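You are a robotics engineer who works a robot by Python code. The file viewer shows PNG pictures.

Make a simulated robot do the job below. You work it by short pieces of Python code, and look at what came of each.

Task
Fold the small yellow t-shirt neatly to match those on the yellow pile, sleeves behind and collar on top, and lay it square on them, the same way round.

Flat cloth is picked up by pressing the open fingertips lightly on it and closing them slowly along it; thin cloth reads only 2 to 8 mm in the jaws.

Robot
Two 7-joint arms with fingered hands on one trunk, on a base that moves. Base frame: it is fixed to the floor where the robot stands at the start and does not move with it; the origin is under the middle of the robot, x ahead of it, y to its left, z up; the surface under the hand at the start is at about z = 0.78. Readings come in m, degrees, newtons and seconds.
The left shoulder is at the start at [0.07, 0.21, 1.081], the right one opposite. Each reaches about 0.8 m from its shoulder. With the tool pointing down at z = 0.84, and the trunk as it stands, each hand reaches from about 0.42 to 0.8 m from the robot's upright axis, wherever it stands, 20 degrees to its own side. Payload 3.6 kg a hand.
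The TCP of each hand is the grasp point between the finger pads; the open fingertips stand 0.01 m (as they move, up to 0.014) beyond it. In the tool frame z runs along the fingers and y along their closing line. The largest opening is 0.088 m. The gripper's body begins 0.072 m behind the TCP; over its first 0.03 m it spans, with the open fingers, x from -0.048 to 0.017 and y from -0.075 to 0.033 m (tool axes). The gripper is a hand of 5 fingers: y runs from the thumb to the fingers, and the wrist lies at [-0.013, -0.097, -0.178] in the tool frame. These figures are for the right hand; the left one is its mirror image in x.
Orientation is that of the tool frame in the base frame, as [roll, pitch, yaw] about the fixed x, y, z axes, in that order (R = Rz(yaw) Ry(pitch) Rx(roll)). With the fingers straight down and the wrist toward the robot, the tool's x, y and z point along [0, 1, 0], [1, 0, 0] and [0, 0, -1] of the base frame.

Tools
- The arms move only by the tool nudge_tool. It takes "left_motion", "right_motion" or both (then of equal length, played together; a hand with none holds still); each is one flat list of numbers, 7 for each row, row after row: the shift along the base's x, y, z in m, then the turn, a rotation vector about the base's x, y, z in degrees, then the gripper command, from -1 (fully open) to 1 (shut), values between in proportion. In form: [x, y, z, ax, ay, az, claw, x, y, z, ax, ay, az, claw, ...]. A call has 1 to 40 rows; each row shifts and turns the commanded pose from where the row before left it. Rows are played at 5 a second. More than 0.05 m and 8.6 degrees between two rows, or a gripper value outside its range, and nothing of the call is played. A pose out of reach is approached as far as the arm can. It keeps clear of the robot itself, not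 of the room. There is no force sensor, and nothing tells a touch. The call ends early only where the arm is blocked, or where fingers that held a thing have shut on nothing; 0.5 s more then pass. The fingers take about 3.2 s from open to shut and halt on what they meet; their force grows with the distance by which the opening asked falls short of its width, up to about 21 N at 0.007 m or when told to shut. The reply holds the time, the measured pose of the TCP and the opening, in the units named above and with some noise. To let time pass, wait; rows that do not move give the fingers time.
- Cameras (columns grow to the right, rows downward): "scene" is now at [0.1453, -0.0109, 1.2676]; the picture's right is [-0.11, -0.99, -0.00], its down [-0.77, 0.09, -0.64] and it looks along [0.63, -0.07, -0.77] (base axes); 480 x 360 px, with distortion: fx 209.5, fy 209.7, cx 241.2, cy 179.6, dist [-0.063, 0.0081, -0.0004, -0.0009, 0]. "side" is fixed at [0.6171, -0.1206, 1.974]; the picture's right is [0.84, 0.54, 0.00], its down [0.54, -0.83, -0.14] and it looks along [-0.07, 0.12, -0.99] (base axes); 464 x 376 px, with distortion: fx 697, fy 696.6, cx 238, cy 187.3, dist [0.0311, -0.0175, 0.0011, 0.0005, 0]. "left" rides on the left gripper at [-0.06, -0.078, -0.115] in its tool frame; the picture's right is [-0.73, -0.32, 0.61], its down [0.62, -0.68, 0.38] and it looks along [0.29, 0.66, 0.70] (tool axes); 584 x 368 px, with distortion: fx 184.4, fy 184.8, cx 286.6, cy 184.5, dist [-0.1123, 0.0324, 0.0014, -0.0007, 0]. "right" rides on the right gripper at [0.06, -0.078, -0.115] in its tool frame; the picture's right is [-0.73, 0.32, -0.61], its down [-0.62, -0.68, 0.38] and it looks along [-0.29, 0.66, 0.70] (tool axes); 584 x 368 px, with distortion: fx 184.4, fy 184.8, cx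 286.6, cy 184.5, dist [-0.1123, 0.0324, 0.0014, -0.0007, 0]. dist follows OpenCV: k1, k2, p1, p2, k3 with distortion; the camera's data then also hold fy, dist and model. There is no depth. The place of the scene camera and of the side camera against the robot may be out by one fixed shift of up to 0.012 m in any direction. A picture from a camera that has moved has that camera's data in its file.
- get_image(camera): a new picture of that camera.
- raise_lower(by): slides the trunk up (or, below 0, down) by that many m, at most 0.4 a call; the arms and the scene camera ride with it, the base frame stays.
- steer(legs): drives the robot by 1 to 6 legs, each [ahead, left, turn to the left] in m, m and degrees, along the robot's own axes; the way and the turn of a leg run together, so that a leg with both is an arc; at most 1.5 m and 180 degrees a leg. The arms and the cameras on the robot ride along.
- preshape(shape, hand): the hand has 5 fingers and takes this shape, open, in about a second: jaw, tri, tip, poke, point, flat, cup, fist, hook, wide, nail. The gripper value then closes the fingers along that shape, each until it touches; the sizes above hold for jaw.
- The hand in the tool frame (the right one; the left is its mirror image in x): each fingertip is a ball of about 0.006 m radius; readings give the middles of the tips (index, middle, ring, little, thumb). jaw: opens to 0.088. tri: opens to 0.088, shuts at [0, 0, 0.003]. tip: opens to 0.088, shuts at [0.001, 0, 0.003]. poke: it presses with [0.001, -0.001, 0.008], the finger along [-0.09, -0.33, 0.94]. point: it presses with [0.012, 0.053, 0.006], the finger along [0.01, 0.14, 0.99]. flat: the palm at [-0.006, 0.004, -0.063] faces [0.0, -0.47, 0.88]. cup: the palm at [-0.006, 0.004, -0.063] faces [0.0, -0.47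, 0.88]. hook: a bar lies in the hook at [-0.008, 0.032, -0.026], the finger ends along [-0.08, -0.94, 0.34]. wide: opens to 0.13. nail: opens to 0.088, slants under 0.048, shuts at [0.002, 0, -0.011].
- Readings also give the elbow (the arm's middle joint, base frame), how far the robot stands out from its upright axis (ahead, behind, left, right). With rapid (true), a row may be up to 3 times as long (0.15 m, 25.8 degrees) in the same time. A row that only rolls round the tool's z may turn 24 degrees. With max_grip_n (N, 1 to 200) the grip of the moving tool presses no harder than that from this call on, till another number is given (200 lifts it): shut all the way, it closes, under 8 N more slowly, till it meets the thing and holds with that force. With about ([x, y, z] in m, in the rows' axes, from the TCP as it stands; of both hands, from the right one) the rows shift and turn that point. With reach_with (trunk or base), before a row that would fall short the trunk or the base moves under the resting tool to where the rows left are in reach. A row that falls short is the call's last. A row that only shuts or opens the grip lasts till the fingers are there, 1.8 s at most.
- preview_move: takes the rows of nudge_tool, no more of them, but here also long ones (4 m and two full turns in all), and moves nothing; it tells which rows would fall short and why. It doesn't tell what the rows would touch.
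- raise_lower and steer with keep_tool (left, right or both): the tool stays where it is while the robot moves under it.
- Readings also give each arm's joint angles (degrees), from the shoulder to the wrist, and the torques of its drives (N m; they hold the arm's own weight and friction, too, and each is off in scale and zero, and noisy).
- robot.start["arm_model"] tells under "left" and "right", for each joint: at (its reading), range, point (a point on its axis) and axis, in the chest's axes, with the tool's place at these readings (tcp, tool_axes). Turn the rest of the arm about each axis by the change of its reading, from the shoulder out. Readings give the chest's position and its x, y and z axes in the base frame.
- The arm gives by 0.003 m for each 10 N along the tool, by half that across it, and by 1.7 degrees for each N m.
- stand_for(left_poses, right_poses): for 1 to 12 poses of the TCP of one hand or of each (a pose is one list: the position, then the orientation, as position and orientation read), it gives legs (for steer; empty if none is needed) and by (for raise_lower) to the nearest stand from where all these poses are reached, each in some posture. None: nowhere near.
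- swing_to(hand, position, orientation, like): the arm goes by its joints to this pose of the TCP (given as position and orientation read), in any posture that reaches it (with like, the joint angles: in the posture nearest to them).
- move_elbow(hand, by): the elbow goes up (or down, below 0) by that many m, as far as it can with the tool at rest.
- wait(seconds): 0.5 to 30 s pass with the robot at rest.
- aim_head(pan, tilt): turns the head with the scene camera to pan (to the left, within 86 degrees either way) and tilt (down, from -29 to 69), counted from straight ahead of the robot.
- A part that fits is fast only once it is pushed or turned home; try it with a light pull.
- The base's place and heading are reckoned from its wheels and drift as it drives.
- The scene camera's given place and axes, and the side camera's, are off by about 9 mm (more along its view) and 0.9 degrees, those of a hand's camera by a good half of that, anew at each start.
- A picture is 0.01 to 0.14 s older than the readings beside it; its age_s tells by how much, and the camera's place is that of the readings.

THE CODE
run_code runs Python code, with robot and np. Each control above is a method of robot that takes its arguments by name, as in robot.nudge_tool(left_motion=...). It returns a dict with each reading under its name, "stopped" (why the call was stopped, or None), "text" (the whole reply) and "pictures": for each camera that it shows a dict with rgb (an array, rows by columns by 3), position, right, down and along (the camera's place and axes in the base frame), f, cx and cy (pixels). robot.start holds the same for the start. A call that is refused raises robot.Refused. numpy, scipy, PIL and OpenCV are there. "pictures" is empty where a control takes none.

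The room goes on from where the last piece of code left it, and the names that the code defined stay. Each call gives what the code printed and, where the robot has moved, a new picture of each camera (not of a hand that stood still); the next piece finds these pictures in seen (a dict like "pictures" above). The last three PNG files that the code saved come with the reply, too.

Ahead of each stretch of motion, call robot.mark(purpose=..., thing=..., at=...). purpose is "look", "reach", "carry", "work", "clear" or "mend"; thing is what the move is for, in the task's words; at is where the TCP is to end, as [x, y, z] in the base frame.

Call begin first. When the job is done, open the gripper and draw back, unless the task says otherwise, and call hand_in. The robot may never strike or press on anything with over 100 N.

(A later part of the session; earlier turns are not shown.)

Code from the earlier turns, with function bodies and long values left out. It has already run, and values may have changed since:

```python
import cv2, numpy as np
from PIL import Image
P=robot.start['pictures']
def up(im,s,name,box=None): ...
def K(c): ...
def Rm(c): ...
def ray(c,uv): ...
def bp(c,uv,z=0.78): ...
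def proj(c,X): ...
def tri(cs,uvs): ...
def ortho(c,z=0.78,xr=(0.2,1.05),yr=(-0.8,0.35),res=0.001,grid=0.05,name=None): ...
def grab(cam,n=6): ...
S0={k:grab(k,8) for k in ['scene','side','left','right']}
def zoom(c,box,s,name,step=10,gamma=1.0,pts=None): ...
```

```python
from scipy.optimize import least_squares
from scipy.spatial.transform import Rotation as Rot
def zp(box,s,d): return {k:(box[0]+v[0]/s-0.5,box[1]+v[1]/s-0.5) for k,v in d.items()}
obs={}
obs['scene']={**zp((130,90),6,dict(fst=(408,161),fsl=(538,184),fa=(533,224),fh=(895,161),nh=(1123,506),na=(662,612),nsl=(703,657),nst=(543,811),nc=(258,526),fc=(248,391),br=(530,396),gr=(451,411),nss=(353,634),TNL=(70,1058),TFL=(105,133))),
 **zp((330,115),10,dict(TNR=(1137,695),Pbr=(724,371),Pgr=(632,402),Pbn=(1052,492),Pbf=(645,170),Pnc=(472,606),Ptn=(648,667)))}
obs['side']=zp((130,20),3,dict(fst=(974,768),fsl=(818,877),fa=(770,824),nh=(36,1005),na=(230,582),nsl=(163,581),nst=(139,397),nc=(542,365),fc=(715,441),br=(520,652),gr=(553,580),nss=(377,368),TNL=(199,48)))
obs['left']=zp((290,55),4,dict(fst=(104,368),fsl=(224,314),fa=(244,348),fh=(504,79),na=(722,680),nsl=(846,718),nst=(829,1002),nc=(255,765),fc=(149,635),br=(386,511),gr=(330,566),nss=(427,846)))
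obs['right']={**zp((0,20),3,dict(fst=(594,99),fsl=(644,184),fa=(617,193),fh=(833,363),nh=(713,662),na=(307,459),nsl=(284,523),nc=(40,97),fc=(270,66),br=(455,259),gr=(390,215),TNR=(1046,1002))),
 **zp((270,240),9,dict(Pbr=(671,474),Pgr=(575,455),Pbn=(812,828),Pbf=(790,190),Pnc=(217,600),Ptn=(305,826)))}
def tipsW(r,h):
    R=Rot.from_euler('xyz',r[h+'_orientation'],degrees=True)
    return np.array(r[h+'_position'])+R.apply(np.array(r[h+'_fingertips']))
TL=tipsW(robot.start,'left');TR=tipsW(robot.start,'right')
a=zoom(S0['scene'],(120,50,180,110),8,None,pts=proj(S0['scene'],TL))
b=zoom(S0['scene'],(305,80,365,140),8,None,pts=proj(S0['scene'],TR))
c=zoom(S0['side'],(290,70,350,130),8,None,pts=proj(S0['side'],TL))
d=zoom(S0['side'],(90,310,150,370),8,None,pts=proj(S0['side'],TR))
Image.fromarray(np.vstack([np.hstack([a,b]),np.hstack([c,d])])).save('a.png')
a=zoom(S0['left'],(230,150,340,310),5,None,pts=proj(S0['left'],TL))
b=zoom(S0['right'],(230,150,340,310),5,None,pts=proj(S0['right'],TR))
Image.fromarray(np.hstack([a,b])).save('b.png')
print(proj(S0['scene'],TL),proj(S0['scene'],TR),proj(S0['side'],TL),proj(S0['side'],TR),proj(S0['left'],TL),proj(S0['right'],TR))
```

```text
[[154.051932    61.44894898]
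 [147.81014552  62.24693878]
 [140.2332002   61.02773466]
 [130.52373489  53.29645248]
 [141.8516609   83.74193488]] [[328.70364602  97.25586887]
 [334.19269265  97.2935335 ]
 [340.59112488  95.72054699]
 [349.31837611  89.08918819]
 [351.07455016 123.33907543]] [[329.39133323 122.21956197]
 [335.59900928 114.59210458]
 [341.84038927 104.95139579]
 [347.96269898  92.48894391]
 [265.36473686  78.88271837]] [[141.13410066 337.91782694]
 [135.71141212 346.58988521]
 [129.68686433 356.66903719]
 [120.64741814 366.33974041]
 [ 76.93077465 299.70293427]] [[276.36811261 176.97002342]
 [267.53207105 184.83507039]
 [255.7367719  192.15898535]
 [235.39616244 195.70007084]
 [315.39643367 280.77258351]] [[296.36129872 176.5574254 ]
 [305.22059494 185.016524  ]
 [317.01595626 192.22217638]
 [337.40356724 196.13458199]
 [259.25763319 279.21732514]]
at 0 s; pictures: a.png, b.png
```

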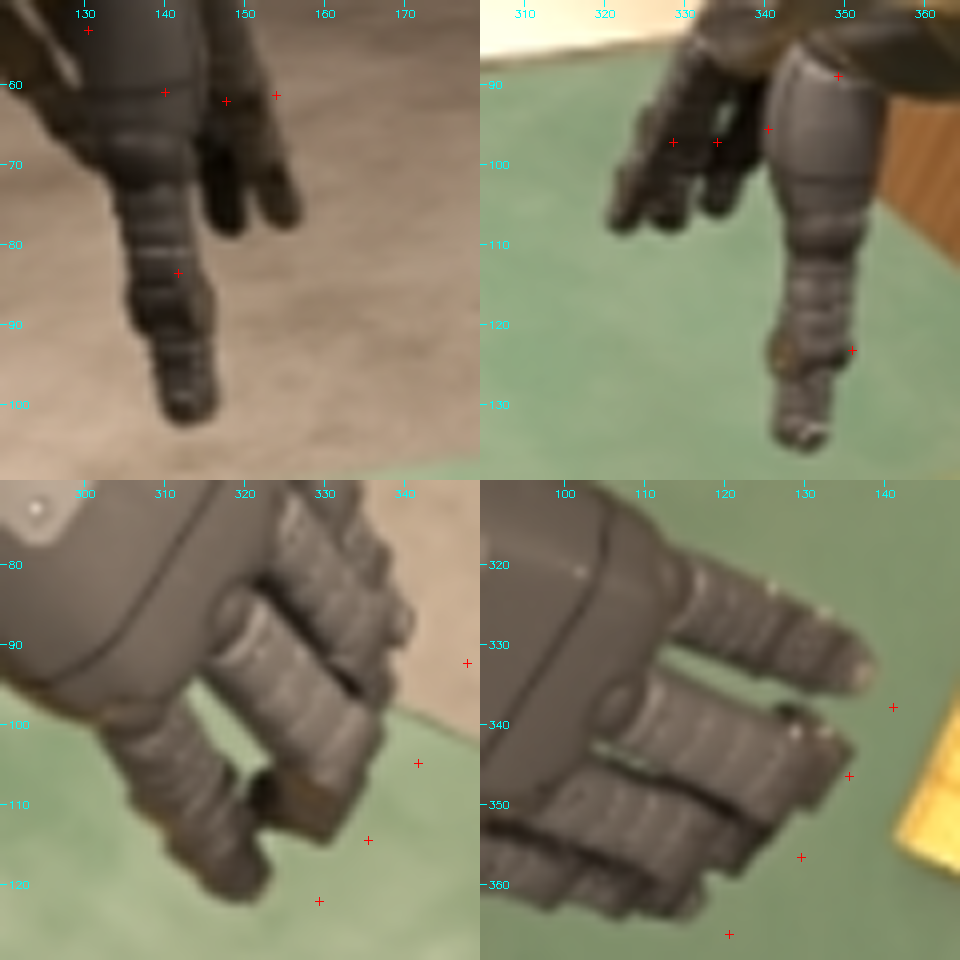

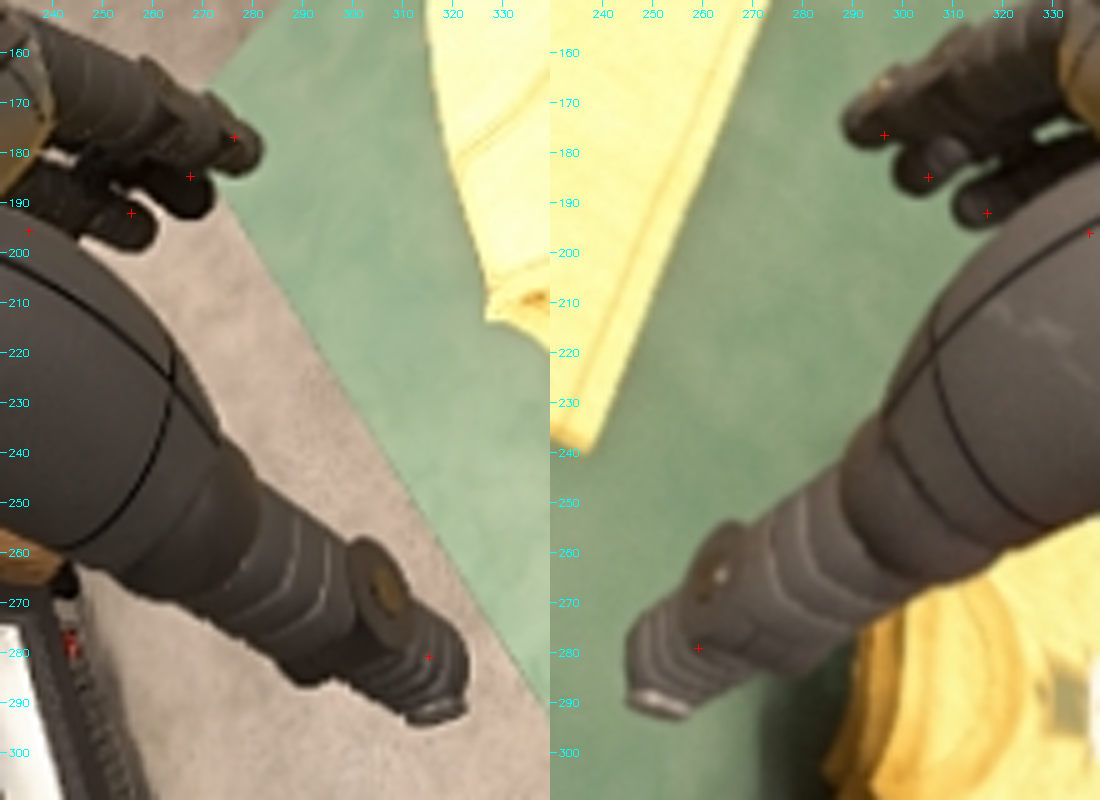

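```python
known=[('scene',TL[0],(154.7,75.3),0.7),('scene',TL[1],(147.7,76.3),0.7),('scene',TL[4],(142.6,98.7),1),
('scene',TR[0],(322.6,106.3),0.7),('scene',TR[1],(328.2,106.2),0.7),('scene',TR[2],(334,104.2),0.7),('scene',TR[4],(344.6,132.6),1),
('side',TL[0],(319.5,118),2),('side',TR[0],(134.5,332.5),2),
('left',TL[0],(277,179.8),1.5),('left',TL[1],(267.3,188),1.5),('left',TL[2],(256,195),1.5),('left',TL[4],(315,285),3),
('right',TR[0],(292.8,174.5),1.5),('right',TR[1],(302.8,183.7),1.5),('right',TR[2],(314.8,190.5),1.5),('right',TR[4],(253,284),3)]
cams=['scene','side','left','right']
def corr(c,p):
    c=dict(c);R=Rm(c)
    c['position']=np.array(c['position'])+p[:3]@R
    R2=Rot.from_rotvec(p[3:6]).as_matrix()@R
    c['right'],c['down'],c['along']=R2
    return c
names=sorted({k for o in obs.values() for k in o})
X0=[]
for n in names:
    cc=[k for k in cams if n in obs[k]][0]
    X0.append(bp(S0[cc],[obs[cc][n]],0.82 if n[0]=='P' else 0.78)[0])
def res(v):
    cp=v[:24].reshape(4,6);zt=v[24];X=v[25:].reshape(-1,3);r=[]
    C={k:corr(S0[k],cp[i]) for i,k in enumerate(cams)}
    for i,k in enumerate(cams):
        sp,sr=(0.011,0.7) if i<2 else (0.003,0.4)
        r+=list(cp[i,:3]/sp)+list(cp[i,3:]/np.radians(sr))
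        for n,uv in obs[k].items(): r+=list((proj(C[k],X[names.index(n)])[0]-uv)/0.6)
    for k,Xk,uv,s in known: r+=list((proj(C[k],Xk)[0]-uv)/s)
    for j,n in enumerate(names):
        if n[0]=='T': r.append((X[j,2]-zt)/0.0005)
        elif n[0]!='P': r.append((X[j,2]-zt-0.005)/0.003)
    return np.array(r)
sol=least_squares(res,np.r_[np.zeros(24),0.78,np.ravel(X0)],loss='soft_l1')
cp=sol.x[:24].reshape(4,6);CP={k:cp[i] for i,k in enumerate(cams)}
print(np.round(cp[:,:3],4),np.round(np.degrees(cp[:,3:]),2),'zt',sol.x[24],'rms',np.sqrt(np.mean(sol.fun**2)))
cov=np.linalg.inv(sol.jac.T@sol.jac);print('sd zt',np.sqrt(cov[24,24]))
PT={n:sol.x[25:].reshape(-1,3)[j] for j,n in enumerate(names)}
for n in names: print(n,np.round(PT[n],4))
C0={k:corr(S0[k],CP[k]) for k in cams}
for k,Xk,uv,s in known: print(k,np.round(proj(C0[k],Xk)[0]-uv,1))
```

```text
[[ 0.0036 -0.0143 -0.0163]
 [ 0.0046  0.0031 -0.0083]
 [-0.0002 -0.0034 -0.0012]
 [ 0.0029  0.0006  0.0055]] [[-0.34 -0.01 -0.93]
 [ 0.17 -0.42 -0.47]
 [ 0.22 -0.04 -0.25]
 [ 0.29 -0.11  0.23]] zt 0.7790230027890692 rms 0.492920238209635
sd zt 0.003198998173155002
Pbf [ 0.678  -0.6367  0.8321]
Pbn [ 0.5104 -0.6771  0.8312]
Pbr [ 0.5742 -0.5977  0.832 ]
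Pgr [ 0.5622 -0.5543  0.8348]
Pnc [ 0.4917 -0.4579  0.8292]
Ptn [ 0.4594 -0.4939  0.8338]
TFL [1.0196 0.3097 0.779 ]
TNL [0.332  0.2116 0.779 ]
TNR [ 0.4637 -0.7137  0.779 ]
br [0.683  0.0064 0.7854]
fa [ 0.8537 -0.0027  0.7832]
fc [0.7149 0.1713 0.7817]
fh [ 0.8843 -0.2606  0.7857]
fsl [ 0.8905 -0.0113  0.7857]
fst [0.9343 0.0866 0.7862]
gr [0.6769 0.0521 0.7857]
na [ 0.5204 -0.0489  0.7834]
nc [0.6063 0.1561 0.7813]
nh [ 0.5573 -0.3061  0.7842]
nsl [ 0.4884 -0.0684  0.7842]
nss [0.5255 0.1023 0.7841]
nst [0.4178 0.0143 0.7829]
scene [-0.9  0.1]
scene [ 0.1 -0.1]
scene [0.2 0.2]
scene [ 0.3 -0.1]
scene [ 0.1 -0.1]
scene [0.4 0.3]
scene [-0.4 -0.3]
side [-0.2 -0.2]
side [0.1 0.6]
left [-0.6 -0. ]
left [ 0.4 -0.5]
left [-0.  -0.2]
left [ 0.5 -1.2]
right [0.6 0.3]
right [-0.3 -0.2]
right [-0.1  0.5]
right [-0.2 -2.7]
at 0 s; pictures: none, as the robot has not moved
```

```python
ortho(C0['side'],z=0.785,xr=(0.35,1.0),yr=(-0.4,0.25),res=0.0006,name='a.png')
a=ortho(C0['scene'],z=0.832,xr=(0.4,0.75),yr=(-0.75,-0.38),res=0.0006)
b=ortho(C0['right'],z=0.832,xr=(0.4,0.75),yr=(-0.75,-0.38),res=0.0006)
Image.fromarray((255*(np.hstack([a,b])/255.)**1.8).astype(np.uint8)).save('b.png')
Ptf=bp(C0['scene'],[(330+24.5-.5,115+28.8-.5)],0.832)[0];Pfc=bp(C0['scene'],[(330+25.6-.5,115+39.8-.5)],0.830)[0]
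print(Ptf,Pfc)
PT['Ptf']=Ptf;PT['Pfc']=Pfc
# shirt frame
hem=(PT['nh']+PT['fh'])/2;col=(PT['nc']+PT['fc'])/2
u=(hem-col)[:2];L=np.linalg.norm(u);u/=L;w=np.array([-u[1],u[0]])
print('L',L,'u',u,np.degrees(np.arctan2(u[1],u[0])),'w',w,col,hem)
for n in names:
    if n[0]!='P': print(n,np.round([(PT[n]-col)[:2]@u,(PT[n]-col)[:2]@w],4))
pc=(PT['Pnc']+Pfc)/2;pb=(PT['Pbn']+PT['Pbf'])/2
pu=(pb-pc)[:2];print(np.linalg.norm(pu));pu/=np.linalg.norm(pu);pw=np.array([-pu[1],pu[0]]);print(np.degrees(np.arctan2(pu[1],pu[0])))
for n in PT:
    if n[0]=='P': print(n,np.round([(PT[n]-pc)[:2]@pu,(PT[n]-pc)[:2]@pw],4))
```

```text
[ 0.63339354 -0.45421096  0.832     ] [ 0.5838261  -0.43396601  0.83      ]
L 0.4510967457055911 u [ 0.13338503 -0.99106429] -82.33475547917467 w [0.99106429 0.13338503] [0.66062254 0.16372468 0.78149318] [ 0.72079209 -0.2833412   0.78493235]
TFL [-0.0968  0.3752]
TNL [-0.0913 -0.3193]
TNR [ 0.8433 -0.3122]
br [0.1589 0.0012]
fa [0.1907 0.1692]
fc [-0.0003  0.0548]
fh [0.4504 0.1651]
fsl [0.2041 0.2044]
fst [0.1129 0.261 ]
gr [0.1128 0.0012]
na [ 0.192  -0.1673]
nc [ 0.0003 -0.0548]
nh [ 0.4518 -0.1651]
nsl [ 0.207  -0.2017]
nss [ 0.0428 -0.1421]
nst [ 0.1157 -0.2606]
0.2183975990740607
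-75.01810373620006
Pbf [0.2206 0.0862]
Pbn [ 0.2162 -0.0862]
Pbr [ 0.1561 -0.0041]
Pgr [ 0.111  -0.0044]
Pnc [-0.0004 -0.0476]
Ptn [ 0.0261 -0.0881]
Ptf [0.0327 0.0903]
Pfc [0.0004 0.0476]
at 0 s; pictures: a.png, b.png
```

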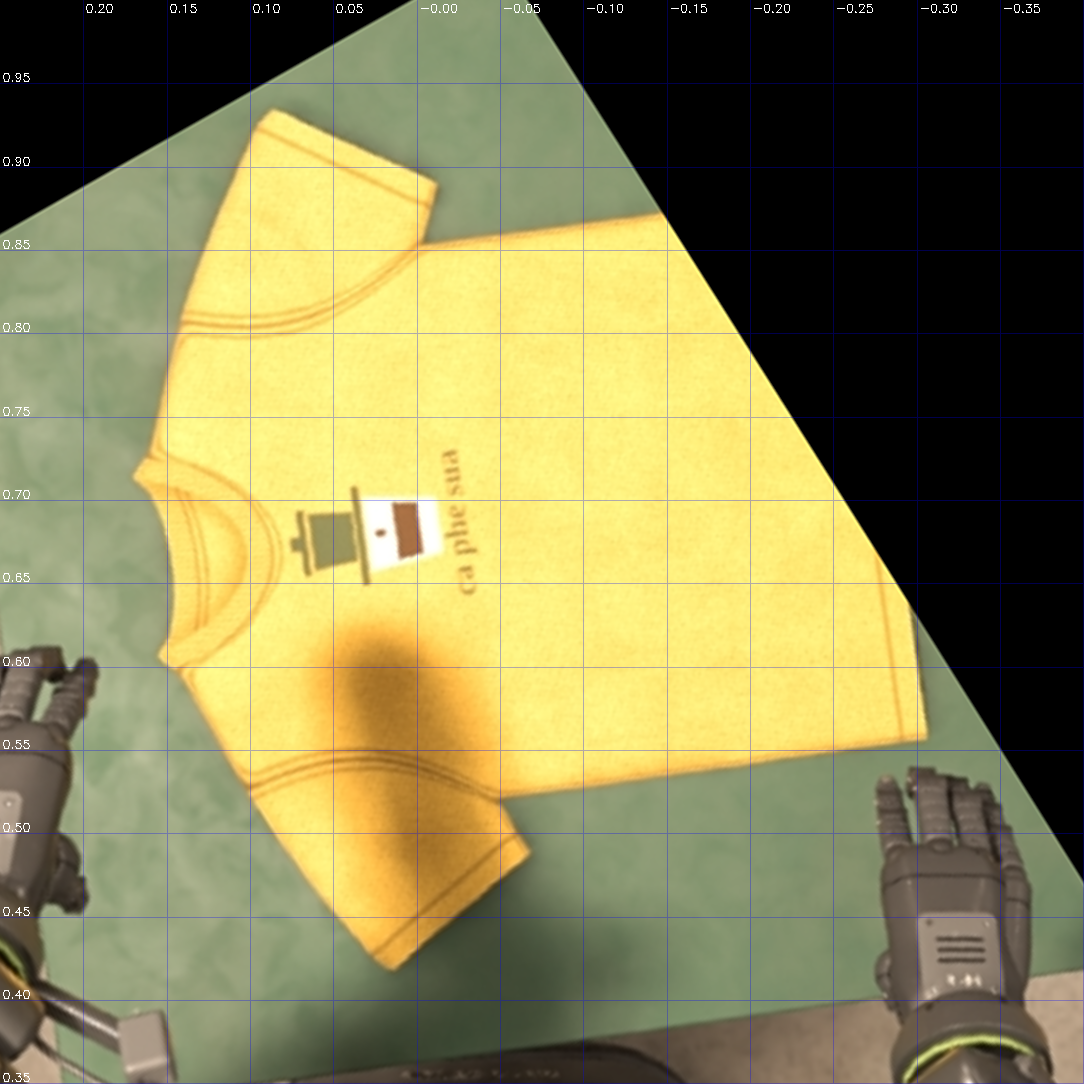

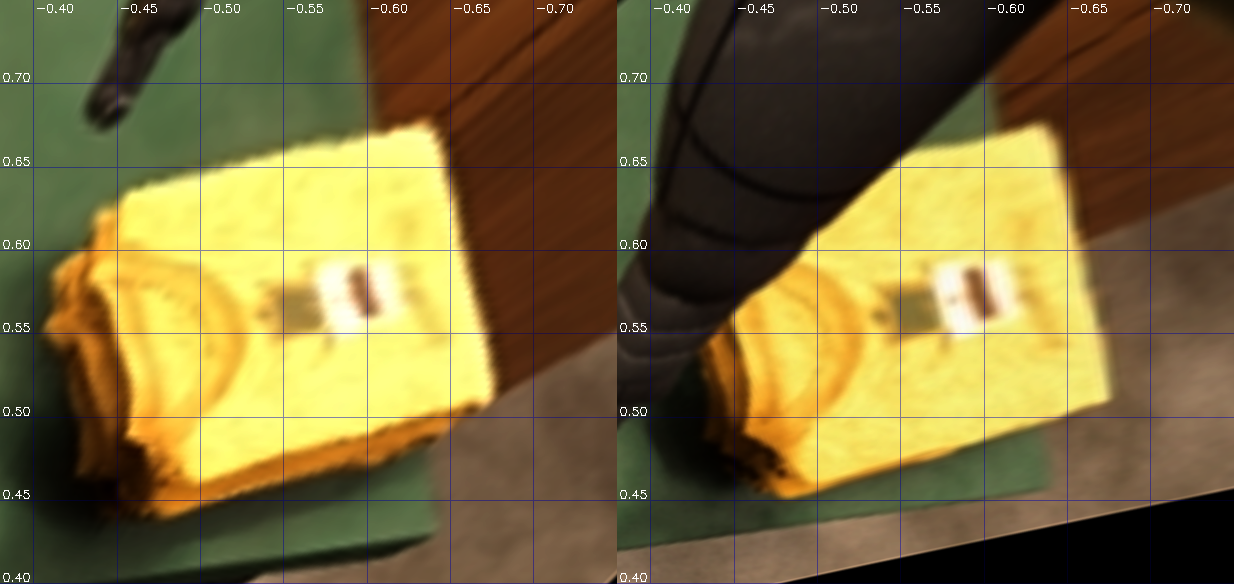

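```python
ZT=0.779
U=np.r_[u,0];W=np.r_[w,0];Z=np.array([0,0,1.]);O=np.r_[col[:2],ZT]
def SP(a,b,h): return O+a*U+b*W+h*Z
YAW=np.degrees(np.arctan2(W[1],W[0]))
def ori(yaw=YAW,tilt=0,side=0):
    # yaw: heading of tool y; tilt>0: fingers point ahead (along tool y heading)
    R0=Rot.from_matrix(np.array([[0,1,0],[1,0,0],[0,0,-1.]]).T)
    return Rot.from_euler('z',yaw,degrees=True)*Rot.from_euler('x',side,degrees=True)*Rot.from_euler('y',-tilt,degrees=True)*R0
print(ori(0,30).as_matrix().round(2),YAW)
def G(wd): return float(np.clip(1-2*wd/0.088,-1,1))
last=robot.start
CMD={h:[np.array(last[h+'_position']),Rot.from_euler('xyz',last[h+'_orientation'],degrees=True),-1.0] for h in('left','right')}
def rows_from(h,poses,cmd=None):
    p,R,g=cmd or CMD[h];out=[]
    for (p2,R2,g2) in poses:
        out+=list(np.array(p2)-p)+list((R2*R.inv()).as_rotvec(degrees=True))+[g2];p,R,g=np.array(p2),R2,g2
    return [float(x) for x in out]
def seg(a,b,n,ease=True):
    out=[];rv=(b[1]*a[1].inv()).as_rotvec()
    for i in range(1,n+1):
        t=i/n;s=(0.5*t+0.5*(3*t*t-2*t**3)) if ease else t
        out.append((a[0]+(np.array(b[0])-a[0])*s,Rot.from_rotvec(rv*s)*a[1],a[2]+(b[2]-a[2])*t))
    return out
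def prev(L=None,Rr=None):
    kw={}
    if L: kw['left_motion']=rows_from('left',L)
    if Rr: kw['right_motion']=rows_from('right',Rr)
    r=robot.preview_move(**kw);print(r['text']);return r
def show(r):
    for h in('left','right'):
        if h+'_position' in r:
            print(h,r[h+'_position'],r[h+'_orientation'],'w',r[h+'_grip_width'],'err',np.round(np.array(r[h+'_position'])-CMD[h][0],4),'q',r[h+'_joint angles'],'tq',r[h+'_joint torques'])
    print('t',r['time_s'],'stopped',r['stopped'],'base',r.get('robot x, y, heading'),'chest',r.get('chest position'))
def go(L=None,Rr=None,quiet=False,**kw):
    global last
    if L: kw['left_motion']=rows_from('left',L)
    if Rr: kw['right_motion']=rows_from('right',Rr)
    r=robot.nudge_tool(**kw);last=r
    if L: CMD['left']=list(L[-1])
    if Rr: CMD['right']=list(Rr[-1])
    if not quiet or r['stopped']: show(r)
    if r['stopped']: print(r['text'])
    return r
uL,uR=0.045,0.425
for name,path in dict(two=[(-0.088,0.012,0),(0.03,0.21,0),(-0.16,0.02,30),(-0.16,0.08,10),(0,0.012,0),(-0.16,0.19,0),(-0.02,0.02,-25)],
                 one=[(-0.088,0.012,0),(-0.12,0.37,0),(0.03,0.19,10),(-0.14,0.02,30)]).items():
    print(name)
    prev([(SP(uL,b,h),ori(tilt=t),0) for b,h,t in path],[(SP(uR,b,h),ori(tilt=t),0) for b,h,t in path])
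```

```text
[[ 0.    0.87  0.5 ]
 [ 1.    0.    0.  ]
 [ 0.    0.5  -0.87]] 7.665244520825329
two
left hand would fall short: row 3 (row 3: joint 3, 6 at its end (1 is at the shoulder); short by 0.02 m and 2.0 degrees; another posture of the arm reaches the last pose; with reach_with the robot looks for a place from which the rows are in reach)
right hand would fall short: row 7 (row 7: the arm is stretched; short by 0.021 m and 2.0 degrees; no clear posture reaches the last pose from here; it does with the base 0.1 m ahead and 0.0 to the left; it does with the tool turned by [4.0, -30.0, 0.0] degrees about the base axes; with reach_with the robot looks for a place from which the rows are in reach)
left fingertips at the last pose, as now bent (base frame): [[0.689, 0.118, 0.777], [0.688, 0.132, 0.776], [0.687, 0.146, 0.779], [0.691, 0.16, 0.794], [0.6, 0.111, 0.82]]
right fingertips at the last pose, as now bent (base frame): [[0.739, -0.249, 0.777], [0.741, -0.263, 0.776], [0.744, -0.276, 0.779], [0.751, -0.288, 0.794], [0.651, -0.266, 0.82]]
one
left hand would fall short: row 4 (row 4: joint 3, 6 at its end (1 is at the shoulder); short by 0.01 m and 1.0 degrees; another posture of the arm reaches the last pose; with reach_with the robot looks for a place from which the rows are in reach)
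left fingertips at the last pose, as now bent (base frame): [[0.57, 0.102, 0.822], [0.57, 0.116, 0.822], [0.567, 0.13, 0.825], [0.555, 0.141, 0.837], [0.484, 0.095, 0.774]]
right fingertips at the last pose, as now bent (base frame): [[0.62, -0.265, 0.823], [0.623, -0.279, 0.822], [0.623, -0.293, 0.825], [0.616, -0.307, 0.838], [0.535, -0.281, 0.774]]
at 0 s; pictures: scene, side
```

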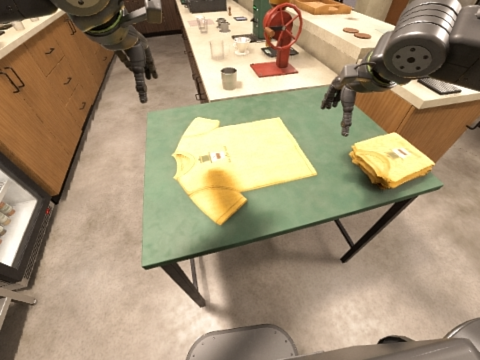

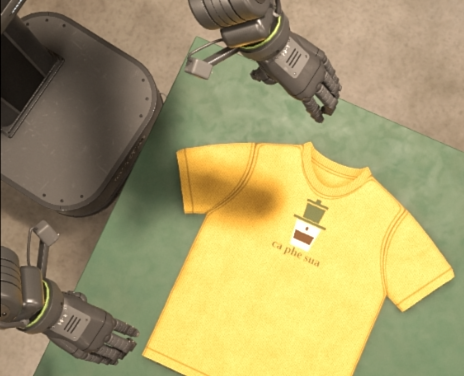

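```python
AM=robot.start['arm_model']
def fk(h,q,pts=False):
    m=AM[h];R=np.eye(3);t=np.zeros(3);js=[]
    for i in range(7):
        a=np.array(m['axis'][i]);a=a/np.linalg.norm(a);p=np.array(m['point'][i])
        js.append(R@p+t)
        Ri=Rot.from_rotvec(a*np.radians(q[i]-m['at'][i])).as_matrix()
        t=R@(p-Ri@p)+t;R=R@Ri
    out=(R@np.array(m['tcp'])+t,R@np.array(m['tool_axes']).T)
    return out+(js,) if pts else out
def ik(h,p,R,base=(0,0,0),zc=1.0806,q0=None,tries=1):
    Rb=Rot.from_euler('z',base[2],degrees=True)
    pl=Rb.inv().apply(np.array(p)-np.array([base[0]+0.003,base[1],zc]));Rl=(Rb.inv()*R).as_matrix()
    rg=np.array(AM[h]['range']);mid=rg.mean(1);half=(rg[:,1]-rg[:,0])/2
    def f(q):
        a,B=fk(h,q)
        return np.r_[(a-pl)*1000,Rot.from_matrix(B@Rl.T).as_rotvec(degrees=True)*3,np.maximum(0,25-(half-abs(q-mid)))*0.04]
    best=None;rs=np.random.RandomState(0)
    for k in range(tries):
        s=np.array(q0 if q0 is not None else AM[h]['at'],float) if k==0 else mid+half*rs.uniform(-.8,.8,7)
        so=least_squares(f,np.clip(s,rg[:,0]+.1,rg[:,1]-.1),bounds=(rg[:,0],rg[:,1]),max_nfev=60)
        if best is None or so.cost<best.cost: best=so
    q=best.x
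    return q,np.linalg.norm(best.fun[:6]),np.min(half-abs(q-mid))
for b,hh,t in [(-0.088,0.012,0),(0.03,0.21,0),(-0.16,0.02,30),(-0.16,0.02,20),(-0.12,0.02,25),(-0.088,0.02,30),(0,0.012,0),(0.088,0.012,0),(-0.16,0.19,0),(-0.12,0.37,0),(-0.12,0.37,20),(-0.02,0.02,-20)]:
    s=''
    for h,uu in(('left',uL),('right',uR)):
        q,e,m=ik(h,SP(uu,b,hh),ori(tilt=t));s+=' %s e%.0f m%.0f %s'%(h,e,m,np.round(q).astype(int))
    print((b,hh,t),s)
```

```text
(-0.088, 0.012, 0)  left e0 m23 [  99   27 -123   97   52  -58   97] right e0 m25 [  97   46 -122   83   70  -33   45]
(0.03, 0.21, 0)  left e0 m24 [ 115   16 -122   62   93  -57   55] right e0 m27 [ 105   19 -120   30  119  -54   -1]
(-0.16, 0.02, 30)  left e12 m0 [ 109   12 -147  122   21  -81  147] right e0 m25 [  87   68 -122  113  -17  -38  111]
(-0.16, 0.02, 20)  left e0 m0 [ 100   25 -132  121   22  -81  129] right e0 m25 [  93   66 -122  112    8  -35   92]
(-0.12, 0.02, 25)  left e0 m1 [  95   27 -128  115   15  -80  123] right e0 m25 [  91   61 -122  104   -2  -33  103]
(-0.088, 0.02, 30)  left e0 m2 [  91   28 -125  109    9  -79  121] right e0 m25 [  89   56 -122   97  -13  -32  115]
(0, 0.012, 0)  left e0 m25 [  95   20 -122   72   64  -48   79] right e0 m25 [  91   28 -122   49  103  -31   15]
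(0.088, 0.012, 0)  left e1 m10 [  80   -2 -101   12   80  -45   31] right e39 m9 [  80   10 -113   11  118  -31   -9]
(-0.16, 0.19, 0)  left e0 m19 [ 133   29 -127  116   79  -62   95] right e0 m25 [ 124   61 -122  105   83  -54   40]
(-0.12, 0.37, 0)  left e0 m14 [ 148   22 -128   90  110  -67   63] right e0 m16 [ 141   42 -126   76  112  -65   19]
(-0.12, 0.37, 20)  left e0 m17 [ 150   28 -125  108   81  -64   86] right e0 m28 [ 137   57 -116   97   85  -53   36]
(-0.02, 0.02, -20)  left e0 m24 [  95   14 -122   55  100  -57   49] right e5 m9 [  85   11 -122   11  125  -61  -10]
at 0 s; pictures: none, as the robot has not moved
```

```python
def stand(a,dist): 
    p=SP(a,-dist,0);return (p[0],p[1],YAW)
B1=stand(0.235,0.66);print(B1)
for b,hh,t in [(-0.088,0.012,0),(0.03,0.21,0),(-0.16,0.02,30),(-0.12,0.02,25),(-0.088,0.02,30),(0.05,0.012,0),(0.088,0.012,0),(-0.12,0.19,0),(-0.12,0.37,0),(0.05,0.02,-20),(0.088,0.02,-15)]:
    s=''
    for h,uu in(('left',uL),('right',uR)):
        q,e,m=ik(h,SP(uu,b,hh),ori(tilt=t),B1);s+=' %s e%.0f m%.0f %s'%(h,e,m,np.round(q).astype(int))
    print((b,hh,t),s)
print('halving')
for h,yw in(('left',-90),('right',90),('left',-70),('right',70)):
  for b in(-0.1,0.04):
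    for hh,t in((0.012,0),(0.3,0),(0.07,25),(0.07,-20)):
        q,e,m=ik(h,SP(0.225,b,hh),ori(YAW+yw,tilt=t),B1,tries=3);print(h,yw,b,hh,t,'e%.0f m%.0f'%(e,m),np.round(q).astype(int))
```

```text
(np.float64(0.037865590023143825), np.float64(-0.1572095545330261), np.float64(7.665244520825329))
(-0.088, 0.012, 0)  left e0 m25 [  98   44 -122  102   49  -49   81] right e0 m25 [  98   44 -122  102   49  -49   81]
(0.03, 0.21, 0)  left e0 m25 [ 112   29 -115   67   90  -56   41] right e0 m25 [ 112   30 -114   67   89  -56   41]
(-0.16, 0.02, 30)  left e0 m15 [ 33  58 -64 129 -13 -66  82] right e0 m15 [ 31  57 -62 129 -13 -66  80]
(-0.12, 0.02, 25)  left e0 m17 [  89   52 -122  121    1  -64  109] right e0 m17 [  89   52 -122  121    1  -64  109]
(-0.088, 0.02, 30)  left e0 m20 [  77   53 -108  114   -6  -61  104] right e0 m19 [  82   51 -115  114   -5  -62  108]
(0.05, 0.012, 0)  left e0 m28 [  91   24 -119   57   79  -37   47] right e0 m25 [  92   23 -122   56   81  -36   48]
(0.088, 0.012, 0)  left e0 m29 [  86   13 -117   31   96  -38   25] right e0 m26 [  87   12 -121   31  101  -37   25]
(-0.12, 0.19, 0)  left e0 m22 [ 127   48 -124  113   75  -59   69] right e0 m22 [ 127   48 -124  113   75  -59   69]
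(-0.12, 0.37, 0)  left e0 m14 [ 149   39 -127   95  106  -67   48] right e0 m14 [ 149   39 -127   95  106  -67   48]
(0.05, 0.02, -20)  left e9 m9 [ 83   5 -99  11  95 -62   7] right e10 m9 [  85    4 -122   11  119  -60    7]
(0.088, 0.02, -15)  left e24 m9 [ 81   5 -89  11  84 -54   8] right e24 m9 [  84    4 -114   11  109  -52    8]
halving
left -90 -0.1 0.012 0 e0 m30 [  90   20 -114   69  134  -45  -62]
left -90 -0.1 0.3 0 e0 m13 [ 126   14 -124   62  -17   68  120]
left -90 -0.1 0.07 25 e0 m27 [ 68  30 -74  73 -53  54 110]
left -90 -0.1 0.07 -20 e0 m24 [ 104    9 -122   67  -51   57  133]
left -90 0.04 0.012 0 e39 m9 [ 77  -4 -70  11 -77  65  96]
left -90 0.04 0.3 0 e48 m0 [106  -3 -97  11 -44  81 109]
left -90 0.04 0.07 25 e34 m9 [ 78   1 -66  11 -53  70  86]
left -90 0.04 0.07 -20 e42 m8 [  84  -10  -67   11 -100   73  108]
right 90 -0.1 0.012 0 e0 m25 [  92   16 -117   68  139  -43  -63]
right 90 -0.1 0.3 0 e0 m14 [ 125   11 -124   60  -17   67  121]
right 90 -0.1 0.07 25 e0 m25 [ 76  29 -88  72 139 -48 -74]
right 90 -0.1 0.07 -20 e0 m24 [ 103    5 -123   64  -49   57  134]
right 90 0.04 0.012 0 e42 m9 [  81   -6 -106   11  141  -60  -85]
right 90 0.04 0.3 0 e50 m2 [ 107   -5 -102   11  141  -79  -70]
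right 90 0.04 0.07 25 e35 m9 [ 79   0 -84  11 145 -67 -94]
right 90 0.04 0.07 -20 e45 m9 [  89  -12 -115   11  130  -67  -72]
left -70 -0.1 0.012 0 e0 m25 [  96   22 -122   81  122  -28  -31]
left -70 -0.1 0.3 0 e0 m25 [ 128   20 -121   74  -32   54  147]
left -70 -0.1 0.07 25 e0 m31 [ 69  38 -80  91 -73  30 141]
left -70 -0.1 0.07 -20 e0 m26 [ 104   11 -121   71  121  -53  -21]
left -70 0.04 0.012 0 e18 m9 [ 77  -5 -66  11 -83  58 114]
left -70 0.04 0.3 0 e27 m5 [106  -4 -89  11 -58  76 128]
left -70 0.04 0.07 25 e0 m20 [ 75   6 -71  22 -51  56 102]
left -70 0.04 0.07 -20 e35 m9 [ 85 -10 -72  11 -97  69 128]
right 70 -0.1 0.012 0 e0 m25 [  96   19 -122   79  122  -27  -28]
right 70 -0.1 0.3 0 e0 m25 [ 129   16 -122   73  -30   53  147]
right 70 -0.1 0.07 25 e0 m29 [  87   35 -106   90  135  -16  -54]
right 70 -0.1 0.07 -20 e0 m26 [ 104    8 -121   69  122  -53  -21]
right 70 0.04 0.012 0 e21 m9 [  80   -6 -104   11  135  -53  -66]
right 70 0.04 0.3 0 e29 m7 [106  -6 -94  11 127 -74 -51]
right 70 0.04 0.07 25 e0 m16 [ 77   3 -75  18 134 -55 -80]
right 70 0.04 0.07 -20 e38 m9 [  89  -12 -117   11  128  -64  -51]
at 0 s; pictures: none, as the robot has not moved
```

```python
def leg_to(B):
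    x,y,hd=last['robot x, y, heading'];d=Rot.from_euler('z',-hd,degrees=True).apply([B[0]-x,B[1]-y,0])[:2]
    th=np.radians(B[2]-hd)
    V=np.eye(2) if abs(th)<1e-6 else np.array([[np.sin(th),-(1-np.cos(th))],[1-np.cos(th),np.sin(th)]])/th
    a=np.linalg.solve(V,d);return [float(a[0]),float(a[1]),float(np.degrees(th))]
def sync(r,hs=('left','right')):
    for h in hs: CMD[h][0]=np.array(r[h+'_position']);CMD[h][1]=Rot.from_euler('xyz',r[h+'_orientation'],degrees=True)
B1=stand(0.238,0.65)
lg=leg_to(B1);print(B1,lg)
robot.mark(purpose='reach',thing='small yellow t-shirt',at=SP(0.428,-0.089,0.012).round(3).tolist())
last=robot.steer(legs=[lg]);sync(last);show(last)
```

```text
(np.float64(0.04817638805242519), np.float64(-0.15884889708397934), np.float64(7.665244520825329)) [0.03811510257658725, -0.1649467435060042, 7.76524452082533]
left [0.5859, 0.0284, 1.1054] [-179.9, -0.2, 97.7] w 0.0877 err [0. 0. 0.] q [137.8, 32.1, -117.6, 96.0, 97.4, -67.6, 60.1] tq [9.16, -1.33, 7.46, -2.96, -0.19, 0.35, -0.03]
right [0.579, -0.3477, 1.0368] [-179.9, -0.1, 97.6] w 0.0877 err [0. 0. 0.] q [140.6, 61.6, -124.0, 117.5, 85.5, -67.6, 55.0] tq [8.63, -4.98, 6.35, -2.26, -0.36, 0.39, 0.2]
t 1.9 stopped None base [0.0486, -0.1615, 7.4] chest [0.0538, -0.1634, 1.0806]
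at 2 s; pictures: scene, right, left, side
```

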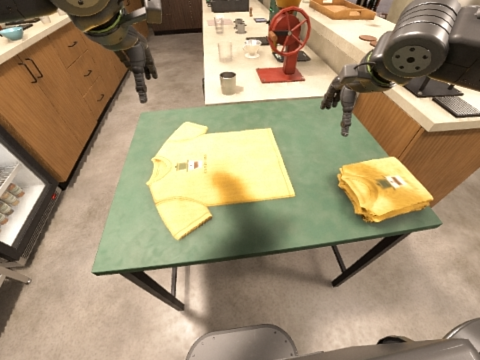

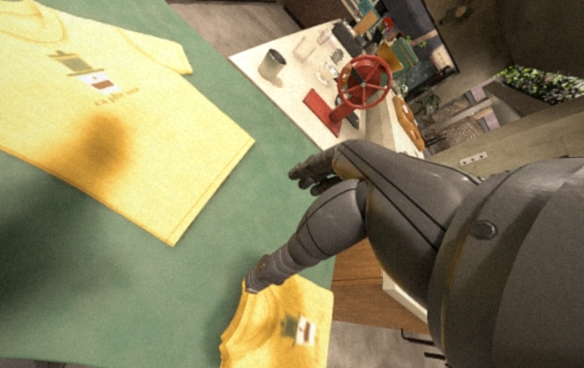

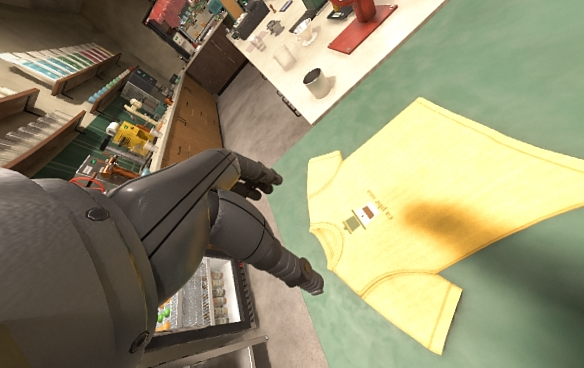

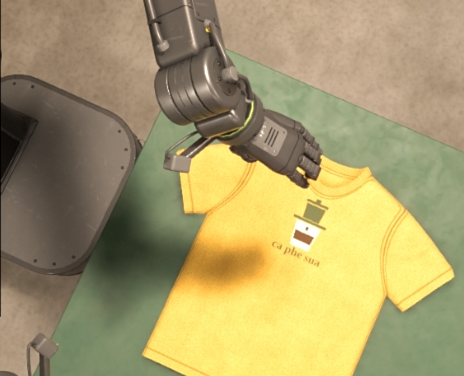

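```python
S1={k:grab(k,8) for k in cams};R1=last
C1={k:corr(S1[k],CP[k]) for k in cams}
allp=np.array([PT[n] for n in PT])
zoom(C1['scene'],(85,90,450,285),3,'a.png',gamma=2,pts=proj(C1['scene'],allp))
zoom(C1['right'],(0,0,360,368),3,'b.png',gamma=2,pts=proj(C1['right'],allp))
zoom(C1['scene'],(330,145,450,235),10,'c.png',gamma=2)
```

```text
at 2 s; pictures: a.png, b.png, c.png
```

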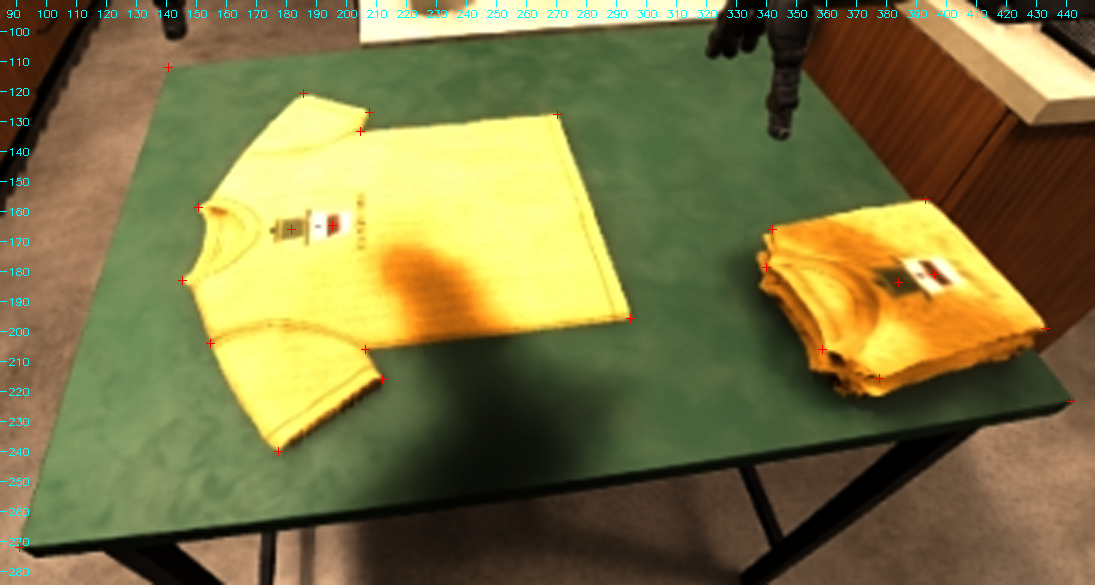

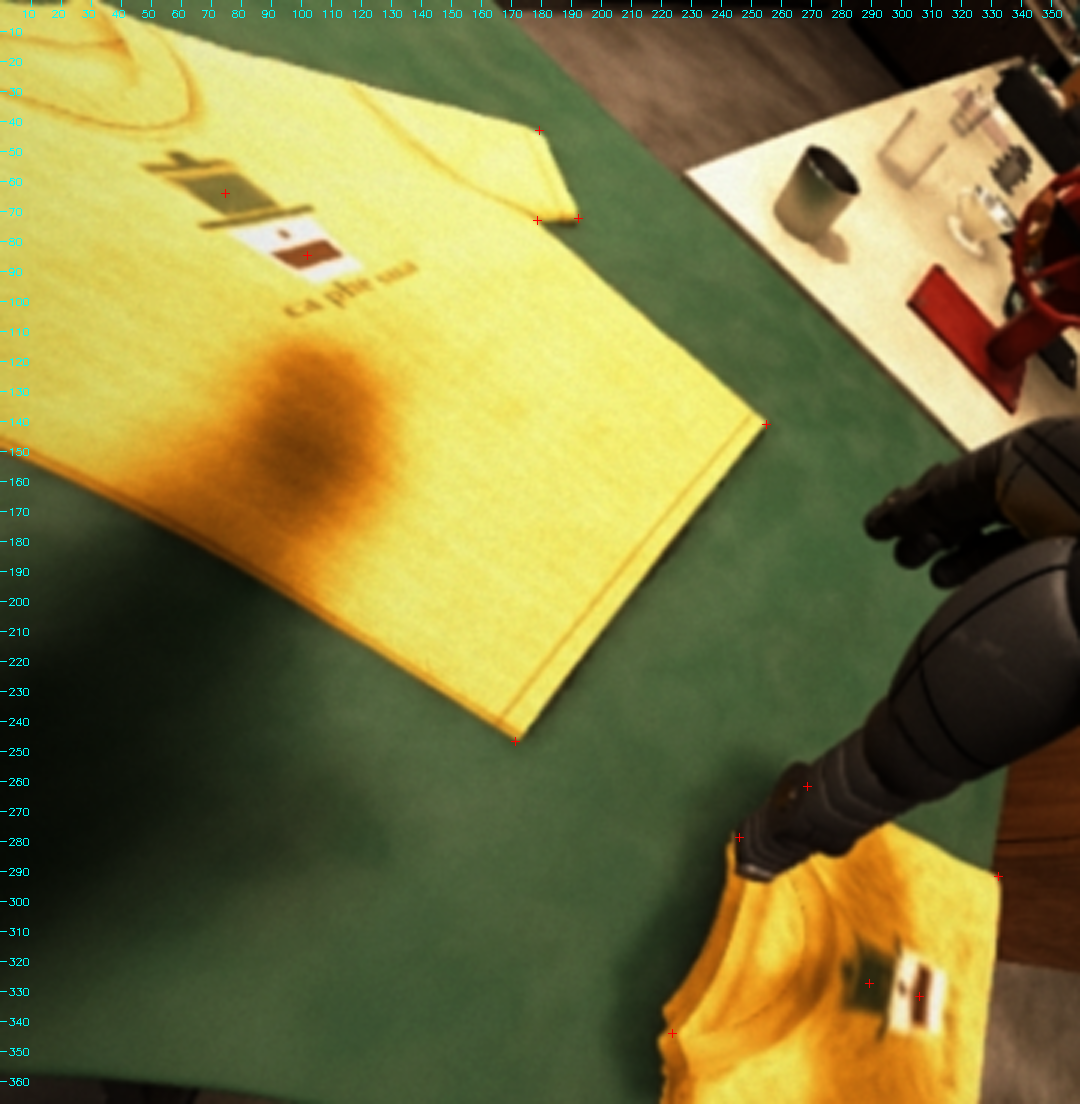

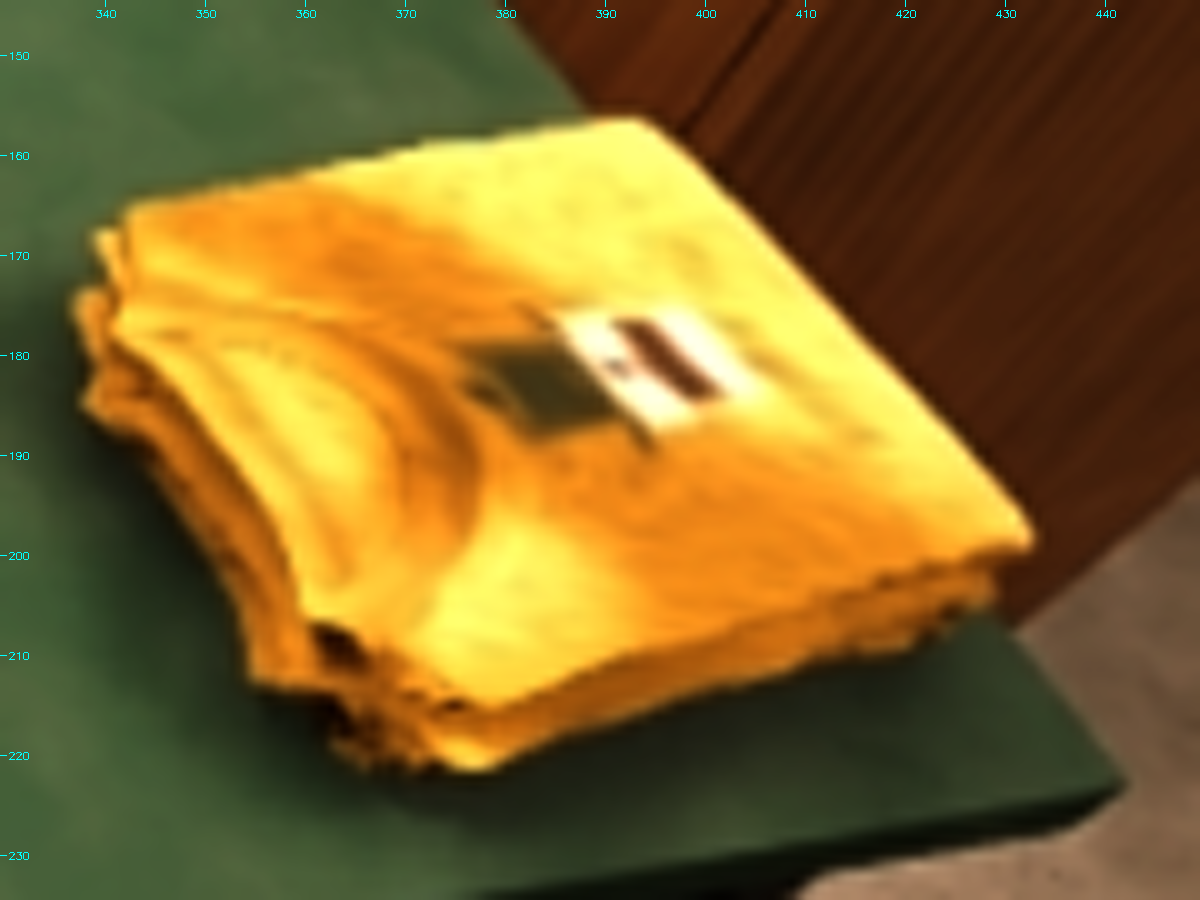

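```python
uL,uR=0.050,0.428;wg=-0.089
robot.mark(purpose='reach',thing='small yellow t-shirt',at=SP(uR,wg,0.012).round(3).tolist())
g0=G(0.048)
L=seg(CMD['left'],(SP(uL,wg,0.042),ori(),g0),12);Rr=seg(CMD['right'],(SP(uR,wg,0.042),ori(),g0),12)
r=go(L,Rr);print(r['left_fingertips'],r['right_fingertips'])
S2={k:grab(k,6) for k in cams};R2=r
C2={k:corr(S2[k],CP[k]) for k in cams}
zoom(C2['left'],(150,0,584,368),3,'a.png',gamma=1.5,step=20,pts=proj(C2['left'],allp))
zoom(C2['right'],(0,0,434,368),3,'b.png',gamma=1.5,step=20,pts=proj(C2['right'],allp))
```

```text
left [0.5771, 0.1034, 0.8214] [-179.9, 0.0, 97.7] w 0.0479 err [-0.002   0.0011  0.0004] q [106.7, 45.4, -126.8, 108.7, 51.7, -50.1, 82.6] tq [9.41, -1.44, 8.5, -1.03, -0.08, 0.33, -0.07]
right [0.6279, -0.2714, 0.8215] [-179.9, 0.0, 97.7] w 0.0476 err [-0.0016  0.0009  0.0005] q [105.3, 44.9, -124.9, 108.6, 51.4, -51.4, 82.8] tq [12.08, -1.56, 6.24, -1.12, -0.31, 0.17, 0.16]
t 5.7 stopped None base [0.0487, -0.1616, 7.4] chest [0.0538, -0.1617, 1.0811]
[[-0.0056, 0.0297, 0.0042], [0.0085, 0.0305, 0.0029], [0.0224, 0.0312, 0.0001], [0.036, 0.0323, -0.0101], [-0.0003, -0.0308, 0.0025]] [[0.0052, 0.0301, 0.0028], [-0.0091, 0.03, 0.0032], [-0.0221, 0.0306, 0.0007], [-0.0355, 0.0322, -0.0099], [-0.0002, -0.0298, 0.0012]]
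at 6 s; pictures: scene, right, left, side, a.png, b.png
```

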